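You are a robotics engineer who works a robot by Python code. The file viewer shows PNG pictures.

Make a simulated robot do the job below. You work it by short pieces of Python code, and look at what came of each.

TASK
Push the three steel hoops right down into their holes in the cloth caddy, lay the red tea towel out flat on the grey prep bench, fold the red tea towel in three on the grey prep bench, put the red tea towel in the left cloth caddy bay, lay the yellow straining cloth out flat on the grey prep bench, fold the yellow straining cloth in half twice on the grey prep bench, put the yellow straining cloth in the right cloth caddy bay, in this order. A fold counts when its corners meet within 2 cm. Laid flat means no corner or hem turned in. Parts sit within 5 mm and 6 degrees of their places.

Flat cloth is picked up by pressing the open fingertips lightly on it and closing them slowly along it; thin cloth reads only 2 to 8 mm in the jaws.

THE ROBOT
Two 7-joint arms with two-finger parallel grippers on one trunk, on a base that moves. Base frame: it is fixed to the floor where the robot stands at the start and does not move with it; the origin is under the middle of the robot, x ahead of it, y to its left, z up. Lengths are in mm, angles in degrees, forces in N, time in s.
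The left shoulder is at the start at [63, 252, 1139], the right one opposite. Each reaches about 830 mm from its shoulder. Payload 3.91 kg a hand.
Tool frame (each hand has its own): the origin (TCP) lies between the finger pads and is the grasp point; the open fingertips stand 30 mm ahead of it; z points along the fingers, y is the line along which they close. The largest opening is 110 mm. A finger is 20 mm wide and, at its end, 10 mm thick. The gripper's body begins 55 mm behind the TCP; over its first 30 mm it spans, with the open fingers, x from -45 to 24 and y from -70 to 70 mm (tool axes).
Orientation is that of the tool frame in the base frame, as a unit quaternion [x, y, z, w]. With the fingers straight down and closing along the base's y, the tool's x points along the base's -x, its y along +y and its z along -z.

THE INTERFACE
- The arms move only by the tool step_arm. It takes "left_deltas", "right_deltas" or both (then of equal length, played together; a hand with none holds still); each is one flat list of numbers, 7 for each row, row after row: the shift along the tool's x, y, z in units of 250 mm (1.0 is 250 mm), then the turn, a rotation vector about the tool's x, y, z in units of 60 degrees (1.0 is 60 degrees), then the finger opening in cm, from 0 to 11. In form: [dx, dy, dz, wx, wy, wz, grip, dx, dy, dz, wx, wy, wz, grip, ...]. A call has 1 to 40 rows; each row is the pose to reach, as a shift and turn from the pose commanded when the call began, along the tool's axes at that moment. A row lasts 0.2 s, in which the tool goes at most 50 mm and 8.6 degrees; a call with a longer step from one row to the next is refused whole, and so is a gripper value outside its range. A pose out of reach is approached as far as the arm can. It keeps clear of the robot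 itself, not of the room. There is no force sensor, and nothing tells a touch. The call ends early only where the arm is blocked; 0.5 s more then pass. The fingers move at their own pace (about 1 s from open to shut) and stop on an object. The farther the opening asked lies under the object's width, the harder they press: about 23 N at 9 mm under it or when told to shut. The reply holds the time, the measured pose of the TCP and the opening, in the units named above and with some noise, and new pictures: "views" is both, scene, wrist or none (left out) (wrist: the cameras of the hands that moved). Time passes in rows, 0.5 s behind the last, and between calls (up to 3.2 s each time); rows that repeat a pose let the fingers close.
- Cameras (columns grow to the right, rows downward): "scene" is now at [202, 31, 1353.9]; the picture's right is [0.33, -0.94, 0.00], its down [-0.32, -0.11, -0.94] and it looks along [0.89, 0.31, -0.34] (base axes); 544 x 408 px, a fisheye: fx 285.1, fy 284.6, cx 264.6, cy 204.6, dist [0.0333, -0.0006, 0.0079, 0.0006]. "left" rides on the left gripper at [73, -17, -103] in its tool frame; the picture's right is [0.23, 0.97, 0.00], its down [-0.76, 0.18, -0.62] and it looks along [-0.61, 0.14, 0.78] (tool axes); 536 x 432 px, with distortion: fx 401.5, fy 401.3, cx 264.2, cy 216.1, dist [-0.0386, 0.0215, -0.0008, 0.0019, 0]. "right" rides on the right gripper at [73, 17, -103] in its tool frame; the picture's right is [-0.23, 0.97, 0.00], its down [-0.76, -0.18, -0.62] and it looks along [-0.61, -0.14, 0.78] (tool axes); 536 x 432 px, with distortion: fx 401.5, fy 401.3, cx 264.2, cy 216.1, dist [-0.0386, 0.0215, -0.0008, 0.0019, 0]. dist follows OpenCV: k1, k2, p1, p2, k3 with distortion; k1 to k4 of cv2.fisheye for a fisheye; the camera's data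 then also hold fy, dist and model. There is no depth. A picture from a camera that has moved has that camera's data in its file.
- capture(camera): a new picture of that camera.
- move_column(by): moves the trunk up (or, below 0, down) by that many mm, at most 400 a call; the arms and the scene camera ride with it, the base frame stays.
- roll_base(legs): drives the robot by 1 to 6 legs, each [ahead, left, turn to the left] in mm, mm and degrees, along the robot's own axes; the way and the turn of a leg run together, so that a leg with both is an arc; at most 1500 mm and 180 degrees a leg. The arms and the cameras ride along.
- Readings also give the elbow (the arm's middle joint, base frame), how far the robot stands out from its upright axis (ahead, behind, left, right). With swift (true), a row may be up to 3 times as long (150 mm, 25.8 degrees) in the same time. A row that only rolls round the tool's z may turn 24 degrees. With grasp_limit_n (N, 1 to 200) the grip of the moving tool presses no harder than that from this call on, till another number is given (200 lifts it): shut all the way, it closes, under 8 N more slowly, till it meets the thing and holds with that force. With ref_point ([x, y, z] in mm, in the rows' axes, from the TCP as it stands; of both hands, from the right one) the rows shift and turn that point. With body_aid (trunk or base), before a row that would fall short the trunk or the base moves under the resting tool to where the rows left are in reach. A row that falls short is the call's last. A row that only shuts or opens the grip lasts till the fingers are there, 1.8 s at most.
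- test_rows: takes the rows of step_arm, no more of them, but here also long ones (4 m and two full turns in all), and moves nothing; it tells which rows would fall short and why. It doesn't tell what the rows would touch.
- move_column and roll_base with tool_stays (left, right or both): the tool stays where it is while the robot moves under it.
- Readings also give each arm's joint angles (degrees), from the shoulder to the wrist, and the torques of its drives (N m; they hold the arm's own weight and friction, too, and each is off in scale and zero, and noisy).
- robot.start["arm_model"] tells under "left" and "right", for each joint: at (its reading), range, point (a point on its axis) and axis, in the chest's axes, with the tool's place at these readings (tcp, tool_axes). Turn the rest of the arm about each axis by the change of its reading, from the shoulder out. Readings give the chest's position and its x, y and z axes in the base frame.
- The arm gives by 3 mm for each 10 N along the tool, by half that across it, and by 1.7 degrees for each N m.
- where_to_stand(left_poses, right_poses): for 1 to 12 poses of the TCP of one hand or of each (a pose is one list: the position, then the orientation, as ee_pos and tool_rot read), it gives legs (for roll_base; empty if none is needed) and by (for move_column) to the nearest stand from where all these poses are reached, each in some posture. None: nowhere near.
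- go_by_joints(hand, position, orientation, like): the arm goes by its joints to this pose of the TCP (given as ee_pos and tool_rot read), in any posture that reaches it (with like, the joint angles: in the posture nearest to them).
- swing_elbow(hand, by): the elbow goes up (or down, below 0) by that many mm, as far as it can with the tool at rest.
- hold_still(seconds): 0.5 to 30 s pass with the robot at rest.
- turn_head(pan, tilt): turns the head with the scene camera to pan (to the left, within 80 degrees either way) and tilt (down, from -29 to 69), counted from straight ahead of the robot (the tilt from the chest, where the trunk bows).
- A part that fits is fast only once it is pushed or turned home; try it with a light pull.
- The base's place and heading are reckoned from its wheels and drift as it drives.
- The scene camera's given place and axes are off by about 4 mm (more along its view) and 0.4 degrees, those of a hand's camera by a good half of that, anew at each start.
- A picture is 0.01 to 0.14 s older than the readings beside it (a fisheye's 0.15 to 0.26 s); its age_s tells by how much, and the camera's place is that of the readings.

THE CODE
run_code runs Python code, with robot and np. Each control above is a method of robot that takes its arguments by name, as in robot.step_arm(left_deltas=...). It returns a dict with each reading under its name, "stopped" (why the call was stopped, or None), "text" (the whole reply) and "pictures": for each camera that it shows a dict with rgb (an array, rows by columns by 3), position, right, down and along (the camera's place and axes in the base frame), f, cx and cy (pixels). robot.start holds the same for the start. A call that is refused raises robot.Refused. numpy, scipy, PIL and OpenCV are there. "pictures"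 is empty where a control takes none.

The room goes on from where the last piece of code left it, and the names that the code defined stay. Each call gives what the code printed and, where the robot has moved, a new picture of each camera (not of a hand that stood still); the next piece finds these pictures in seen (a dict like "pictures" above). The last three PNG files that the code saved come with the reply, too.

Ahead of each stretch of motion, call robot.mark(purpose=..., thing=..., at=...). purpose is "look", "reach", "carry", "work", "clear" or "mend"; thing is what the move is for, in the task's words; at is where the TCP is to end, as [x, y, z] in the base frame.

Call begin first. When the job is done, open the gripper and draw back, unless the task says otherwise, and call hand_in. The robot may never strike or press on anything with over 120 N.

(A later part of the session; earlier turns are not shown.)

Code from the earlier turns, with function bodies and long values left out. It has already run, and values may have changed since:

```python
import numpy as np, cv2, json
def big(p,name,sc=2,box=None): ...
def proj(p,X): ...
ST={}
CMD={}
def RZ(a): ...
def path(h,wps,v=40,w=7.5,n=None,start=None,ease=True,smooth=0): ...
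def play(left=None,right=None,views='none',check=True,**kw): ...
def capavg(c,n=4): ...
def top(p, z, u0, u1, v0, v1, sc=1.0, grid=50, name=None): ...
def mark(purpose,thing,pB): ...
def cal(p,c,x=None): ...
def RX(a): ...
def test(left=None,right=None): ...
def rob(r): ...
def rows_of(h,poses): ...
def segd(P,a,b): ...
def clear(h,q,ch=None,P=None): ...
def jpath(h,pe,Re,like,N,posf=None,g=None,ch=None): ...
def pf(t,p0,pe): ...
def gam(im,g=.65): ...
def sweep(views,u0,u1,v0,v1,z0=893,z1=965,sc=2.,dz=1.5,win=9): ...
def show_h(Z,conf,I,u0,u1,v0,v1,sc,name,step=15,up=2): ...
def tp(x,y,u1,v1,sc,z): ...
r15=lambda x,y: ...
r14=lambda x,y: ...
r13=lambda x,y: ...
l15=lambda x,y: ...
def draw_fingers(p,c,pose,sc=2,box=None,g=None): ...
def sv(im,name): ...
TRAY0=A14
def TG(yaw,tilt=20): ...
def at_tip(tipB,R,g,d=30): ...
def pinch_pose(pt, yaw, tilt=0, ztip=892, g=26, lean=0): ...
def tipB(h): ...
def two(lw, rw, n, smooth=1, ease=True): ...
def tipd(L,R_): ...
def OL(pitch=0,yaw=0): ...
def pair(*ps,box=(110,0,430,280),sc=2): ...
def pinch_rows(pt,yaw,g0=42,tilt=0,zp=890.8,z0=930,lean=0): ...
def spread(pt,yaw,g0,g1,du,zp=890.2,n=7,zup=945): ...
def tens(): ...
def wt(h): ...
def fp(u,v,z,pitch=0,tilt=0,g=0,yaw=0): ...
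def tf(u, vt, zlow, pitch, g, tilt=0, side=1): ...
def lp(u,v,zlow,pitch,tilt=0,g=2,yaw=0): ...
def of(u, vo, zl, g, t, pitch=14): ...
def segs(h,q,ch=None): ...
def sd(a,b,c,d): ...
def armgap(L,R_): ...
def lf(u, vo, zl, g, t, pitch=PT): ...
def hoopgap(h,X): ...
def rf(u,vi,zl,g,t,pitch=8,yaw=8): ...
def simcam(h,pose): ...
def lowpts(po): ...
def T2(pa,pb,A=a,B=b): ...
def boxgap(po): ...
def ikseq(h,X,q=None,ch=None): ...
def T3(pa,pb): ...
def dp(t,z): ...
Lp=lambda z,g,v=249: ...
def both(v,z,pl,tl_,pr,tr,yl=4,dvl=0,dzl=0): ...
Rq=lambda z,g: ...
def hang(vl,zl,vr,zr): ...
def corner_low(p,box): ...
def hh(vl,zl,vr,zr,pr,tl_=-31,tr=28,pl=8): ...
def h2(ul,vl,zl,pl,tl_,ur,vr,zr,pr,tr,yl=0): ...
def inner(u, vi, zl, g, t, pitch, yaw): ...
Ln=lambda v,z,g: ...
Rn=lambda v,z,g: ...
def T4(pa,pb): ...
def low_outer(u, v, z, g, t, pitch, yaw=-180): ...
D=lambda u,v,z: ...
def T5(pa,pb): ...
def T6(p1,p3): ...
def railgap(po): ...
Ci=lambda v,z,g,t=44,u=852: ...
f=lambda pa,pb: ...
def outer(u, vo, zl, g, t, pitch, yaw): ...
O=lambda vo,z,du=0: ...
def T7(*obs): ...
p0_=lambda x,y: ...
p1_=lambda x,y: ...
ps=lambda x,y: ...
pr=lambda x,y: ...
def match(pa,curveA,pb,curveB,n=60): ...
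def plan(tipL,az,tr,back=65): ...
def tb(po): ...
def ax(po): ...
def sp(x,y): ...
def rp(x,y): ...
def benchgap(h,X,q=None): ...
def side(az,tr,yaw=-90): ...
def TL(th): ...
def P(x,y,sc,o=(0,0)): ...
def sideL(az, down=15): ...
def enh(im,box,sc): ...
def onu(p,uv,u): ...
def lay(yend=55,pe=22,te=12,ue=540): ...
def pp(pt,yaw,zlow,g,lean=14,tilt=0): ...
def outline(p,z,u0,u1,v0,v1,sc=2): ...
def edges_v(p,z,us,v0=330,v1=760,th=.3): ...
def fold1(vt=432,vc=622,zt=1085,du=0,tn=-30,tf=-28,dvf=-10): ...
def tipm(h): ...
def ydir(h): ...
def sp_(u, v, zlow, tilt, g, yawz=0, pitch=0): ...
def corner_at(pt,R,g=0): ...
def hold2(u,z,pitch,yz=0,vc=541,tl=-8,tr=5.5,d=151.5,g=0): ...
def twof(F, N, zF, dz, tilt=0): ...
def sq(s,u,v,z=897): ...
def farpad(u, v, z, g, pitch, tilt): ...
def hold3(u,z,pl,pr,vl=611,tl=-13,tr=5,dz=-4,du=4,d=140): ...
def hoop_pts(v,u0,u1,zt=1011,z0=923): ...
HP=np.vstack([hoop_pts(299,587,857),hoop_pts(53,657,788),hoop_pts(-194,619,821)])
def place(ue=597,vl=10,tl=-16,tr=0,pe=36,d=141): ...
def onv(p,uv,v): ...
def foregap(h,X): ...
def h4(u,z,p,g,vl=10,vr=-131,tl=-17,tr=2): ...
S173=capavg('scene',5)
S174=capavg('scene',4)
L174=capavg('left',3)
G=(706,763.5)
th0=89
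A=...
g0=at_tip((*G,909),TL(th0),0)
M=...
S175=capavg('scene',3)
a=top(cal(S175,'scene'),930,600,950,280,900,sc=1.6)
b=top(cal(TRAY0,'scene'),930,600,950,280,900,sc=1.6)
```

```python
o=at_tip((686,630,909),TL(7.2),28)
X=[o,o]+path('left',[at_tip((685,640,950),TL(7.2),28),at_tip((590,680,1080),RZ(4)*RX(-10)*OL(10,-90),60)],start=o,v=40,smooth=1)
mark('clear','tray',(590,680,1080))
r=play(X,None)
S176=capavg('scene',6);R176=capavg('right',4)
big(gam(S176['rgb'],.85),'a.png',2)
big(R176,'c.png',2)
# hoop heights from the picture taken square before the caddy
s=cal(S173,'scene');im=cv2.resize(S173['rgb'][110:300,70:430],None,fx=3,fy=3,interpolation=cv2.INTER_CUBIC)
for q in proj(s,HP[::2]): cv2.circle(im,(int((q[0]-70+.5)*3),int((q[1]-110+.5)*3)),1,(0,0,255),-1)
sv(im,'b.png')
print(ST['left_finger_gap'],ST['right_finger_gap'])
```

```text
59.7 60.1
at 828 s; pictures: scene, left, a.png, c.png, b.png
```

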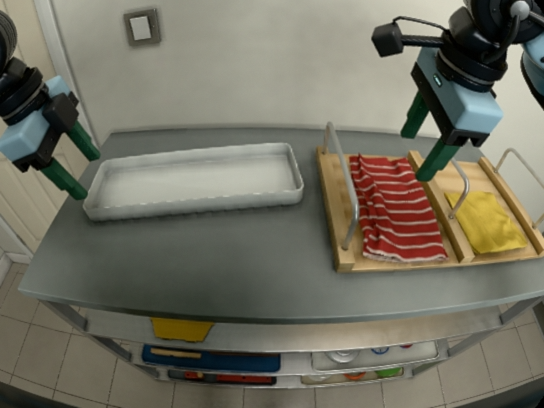

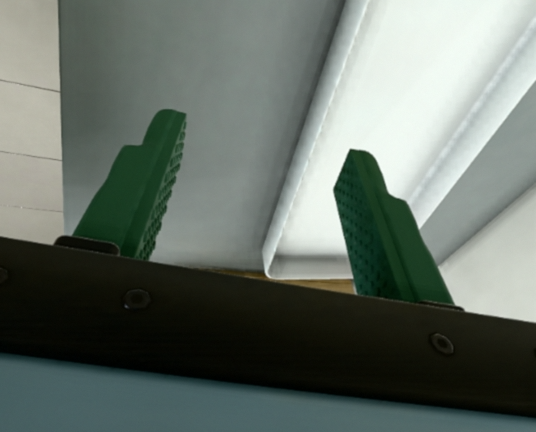

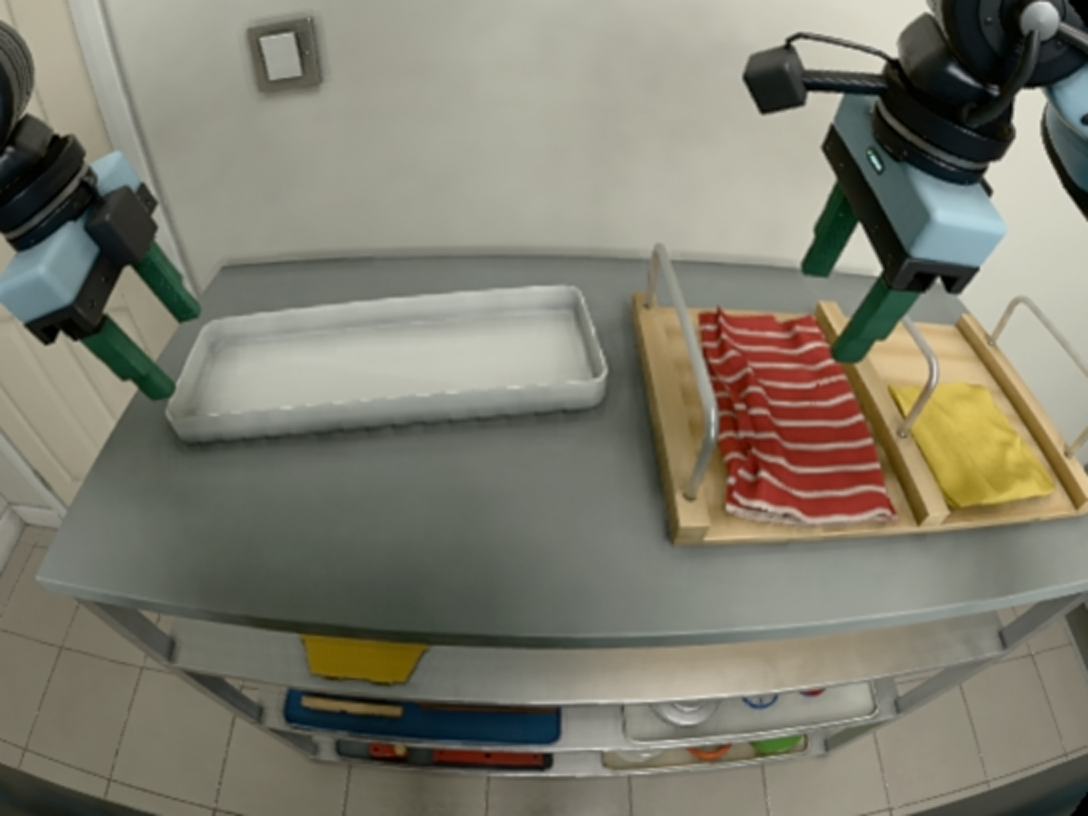

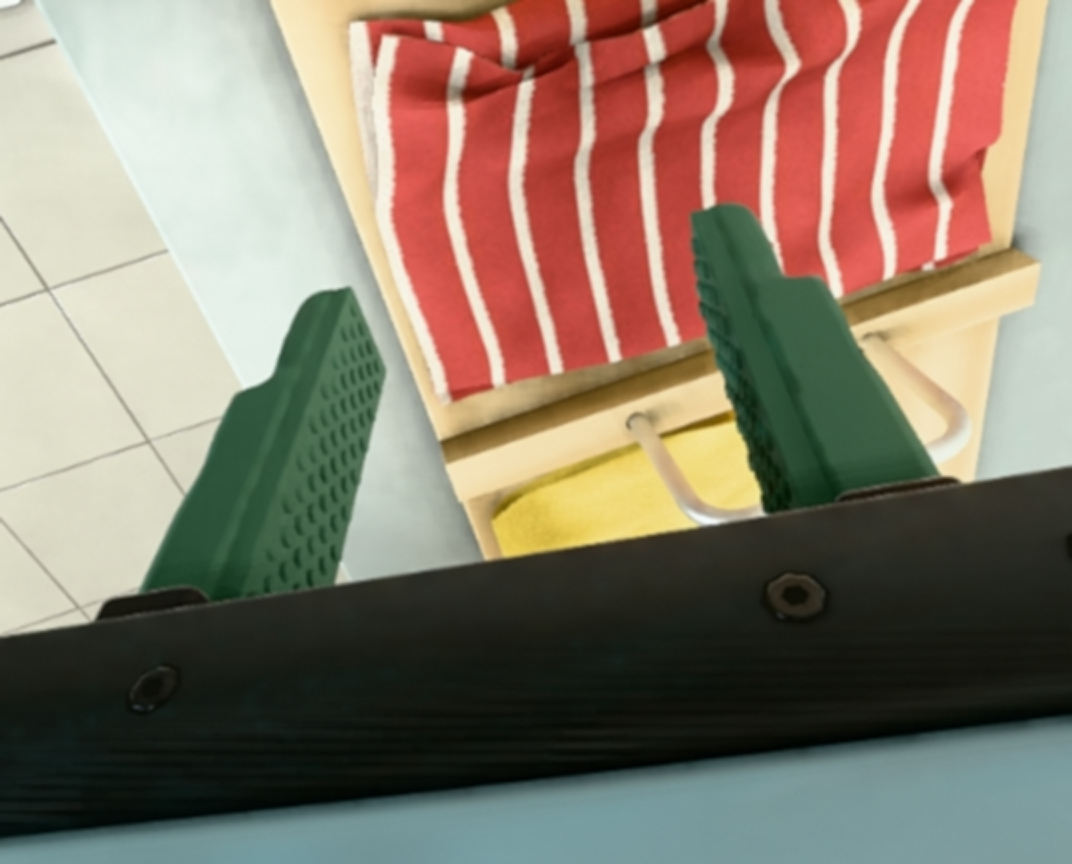

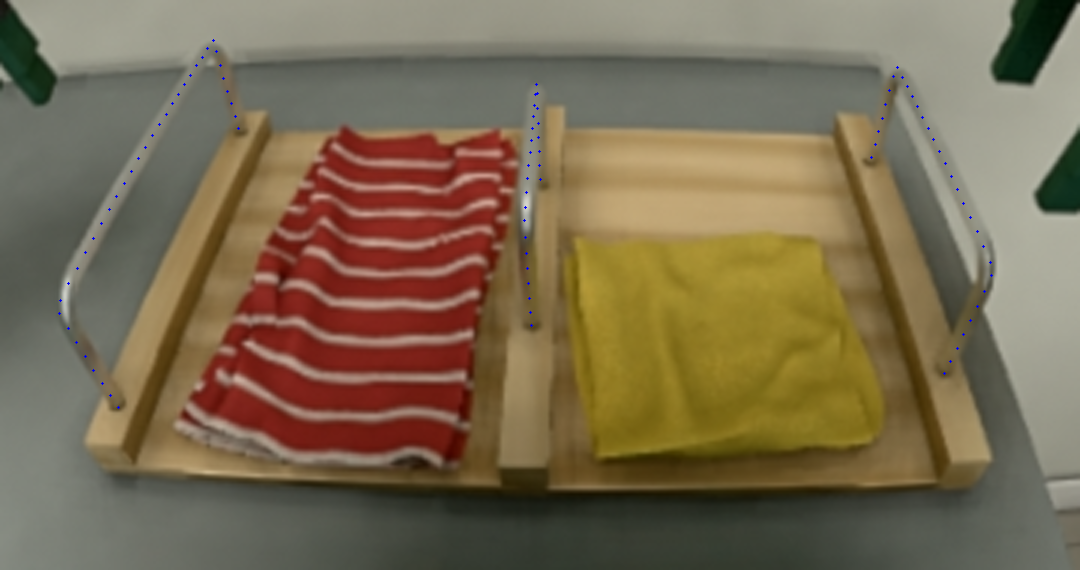

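Request:
hand_in()

```text
Handed in.
```

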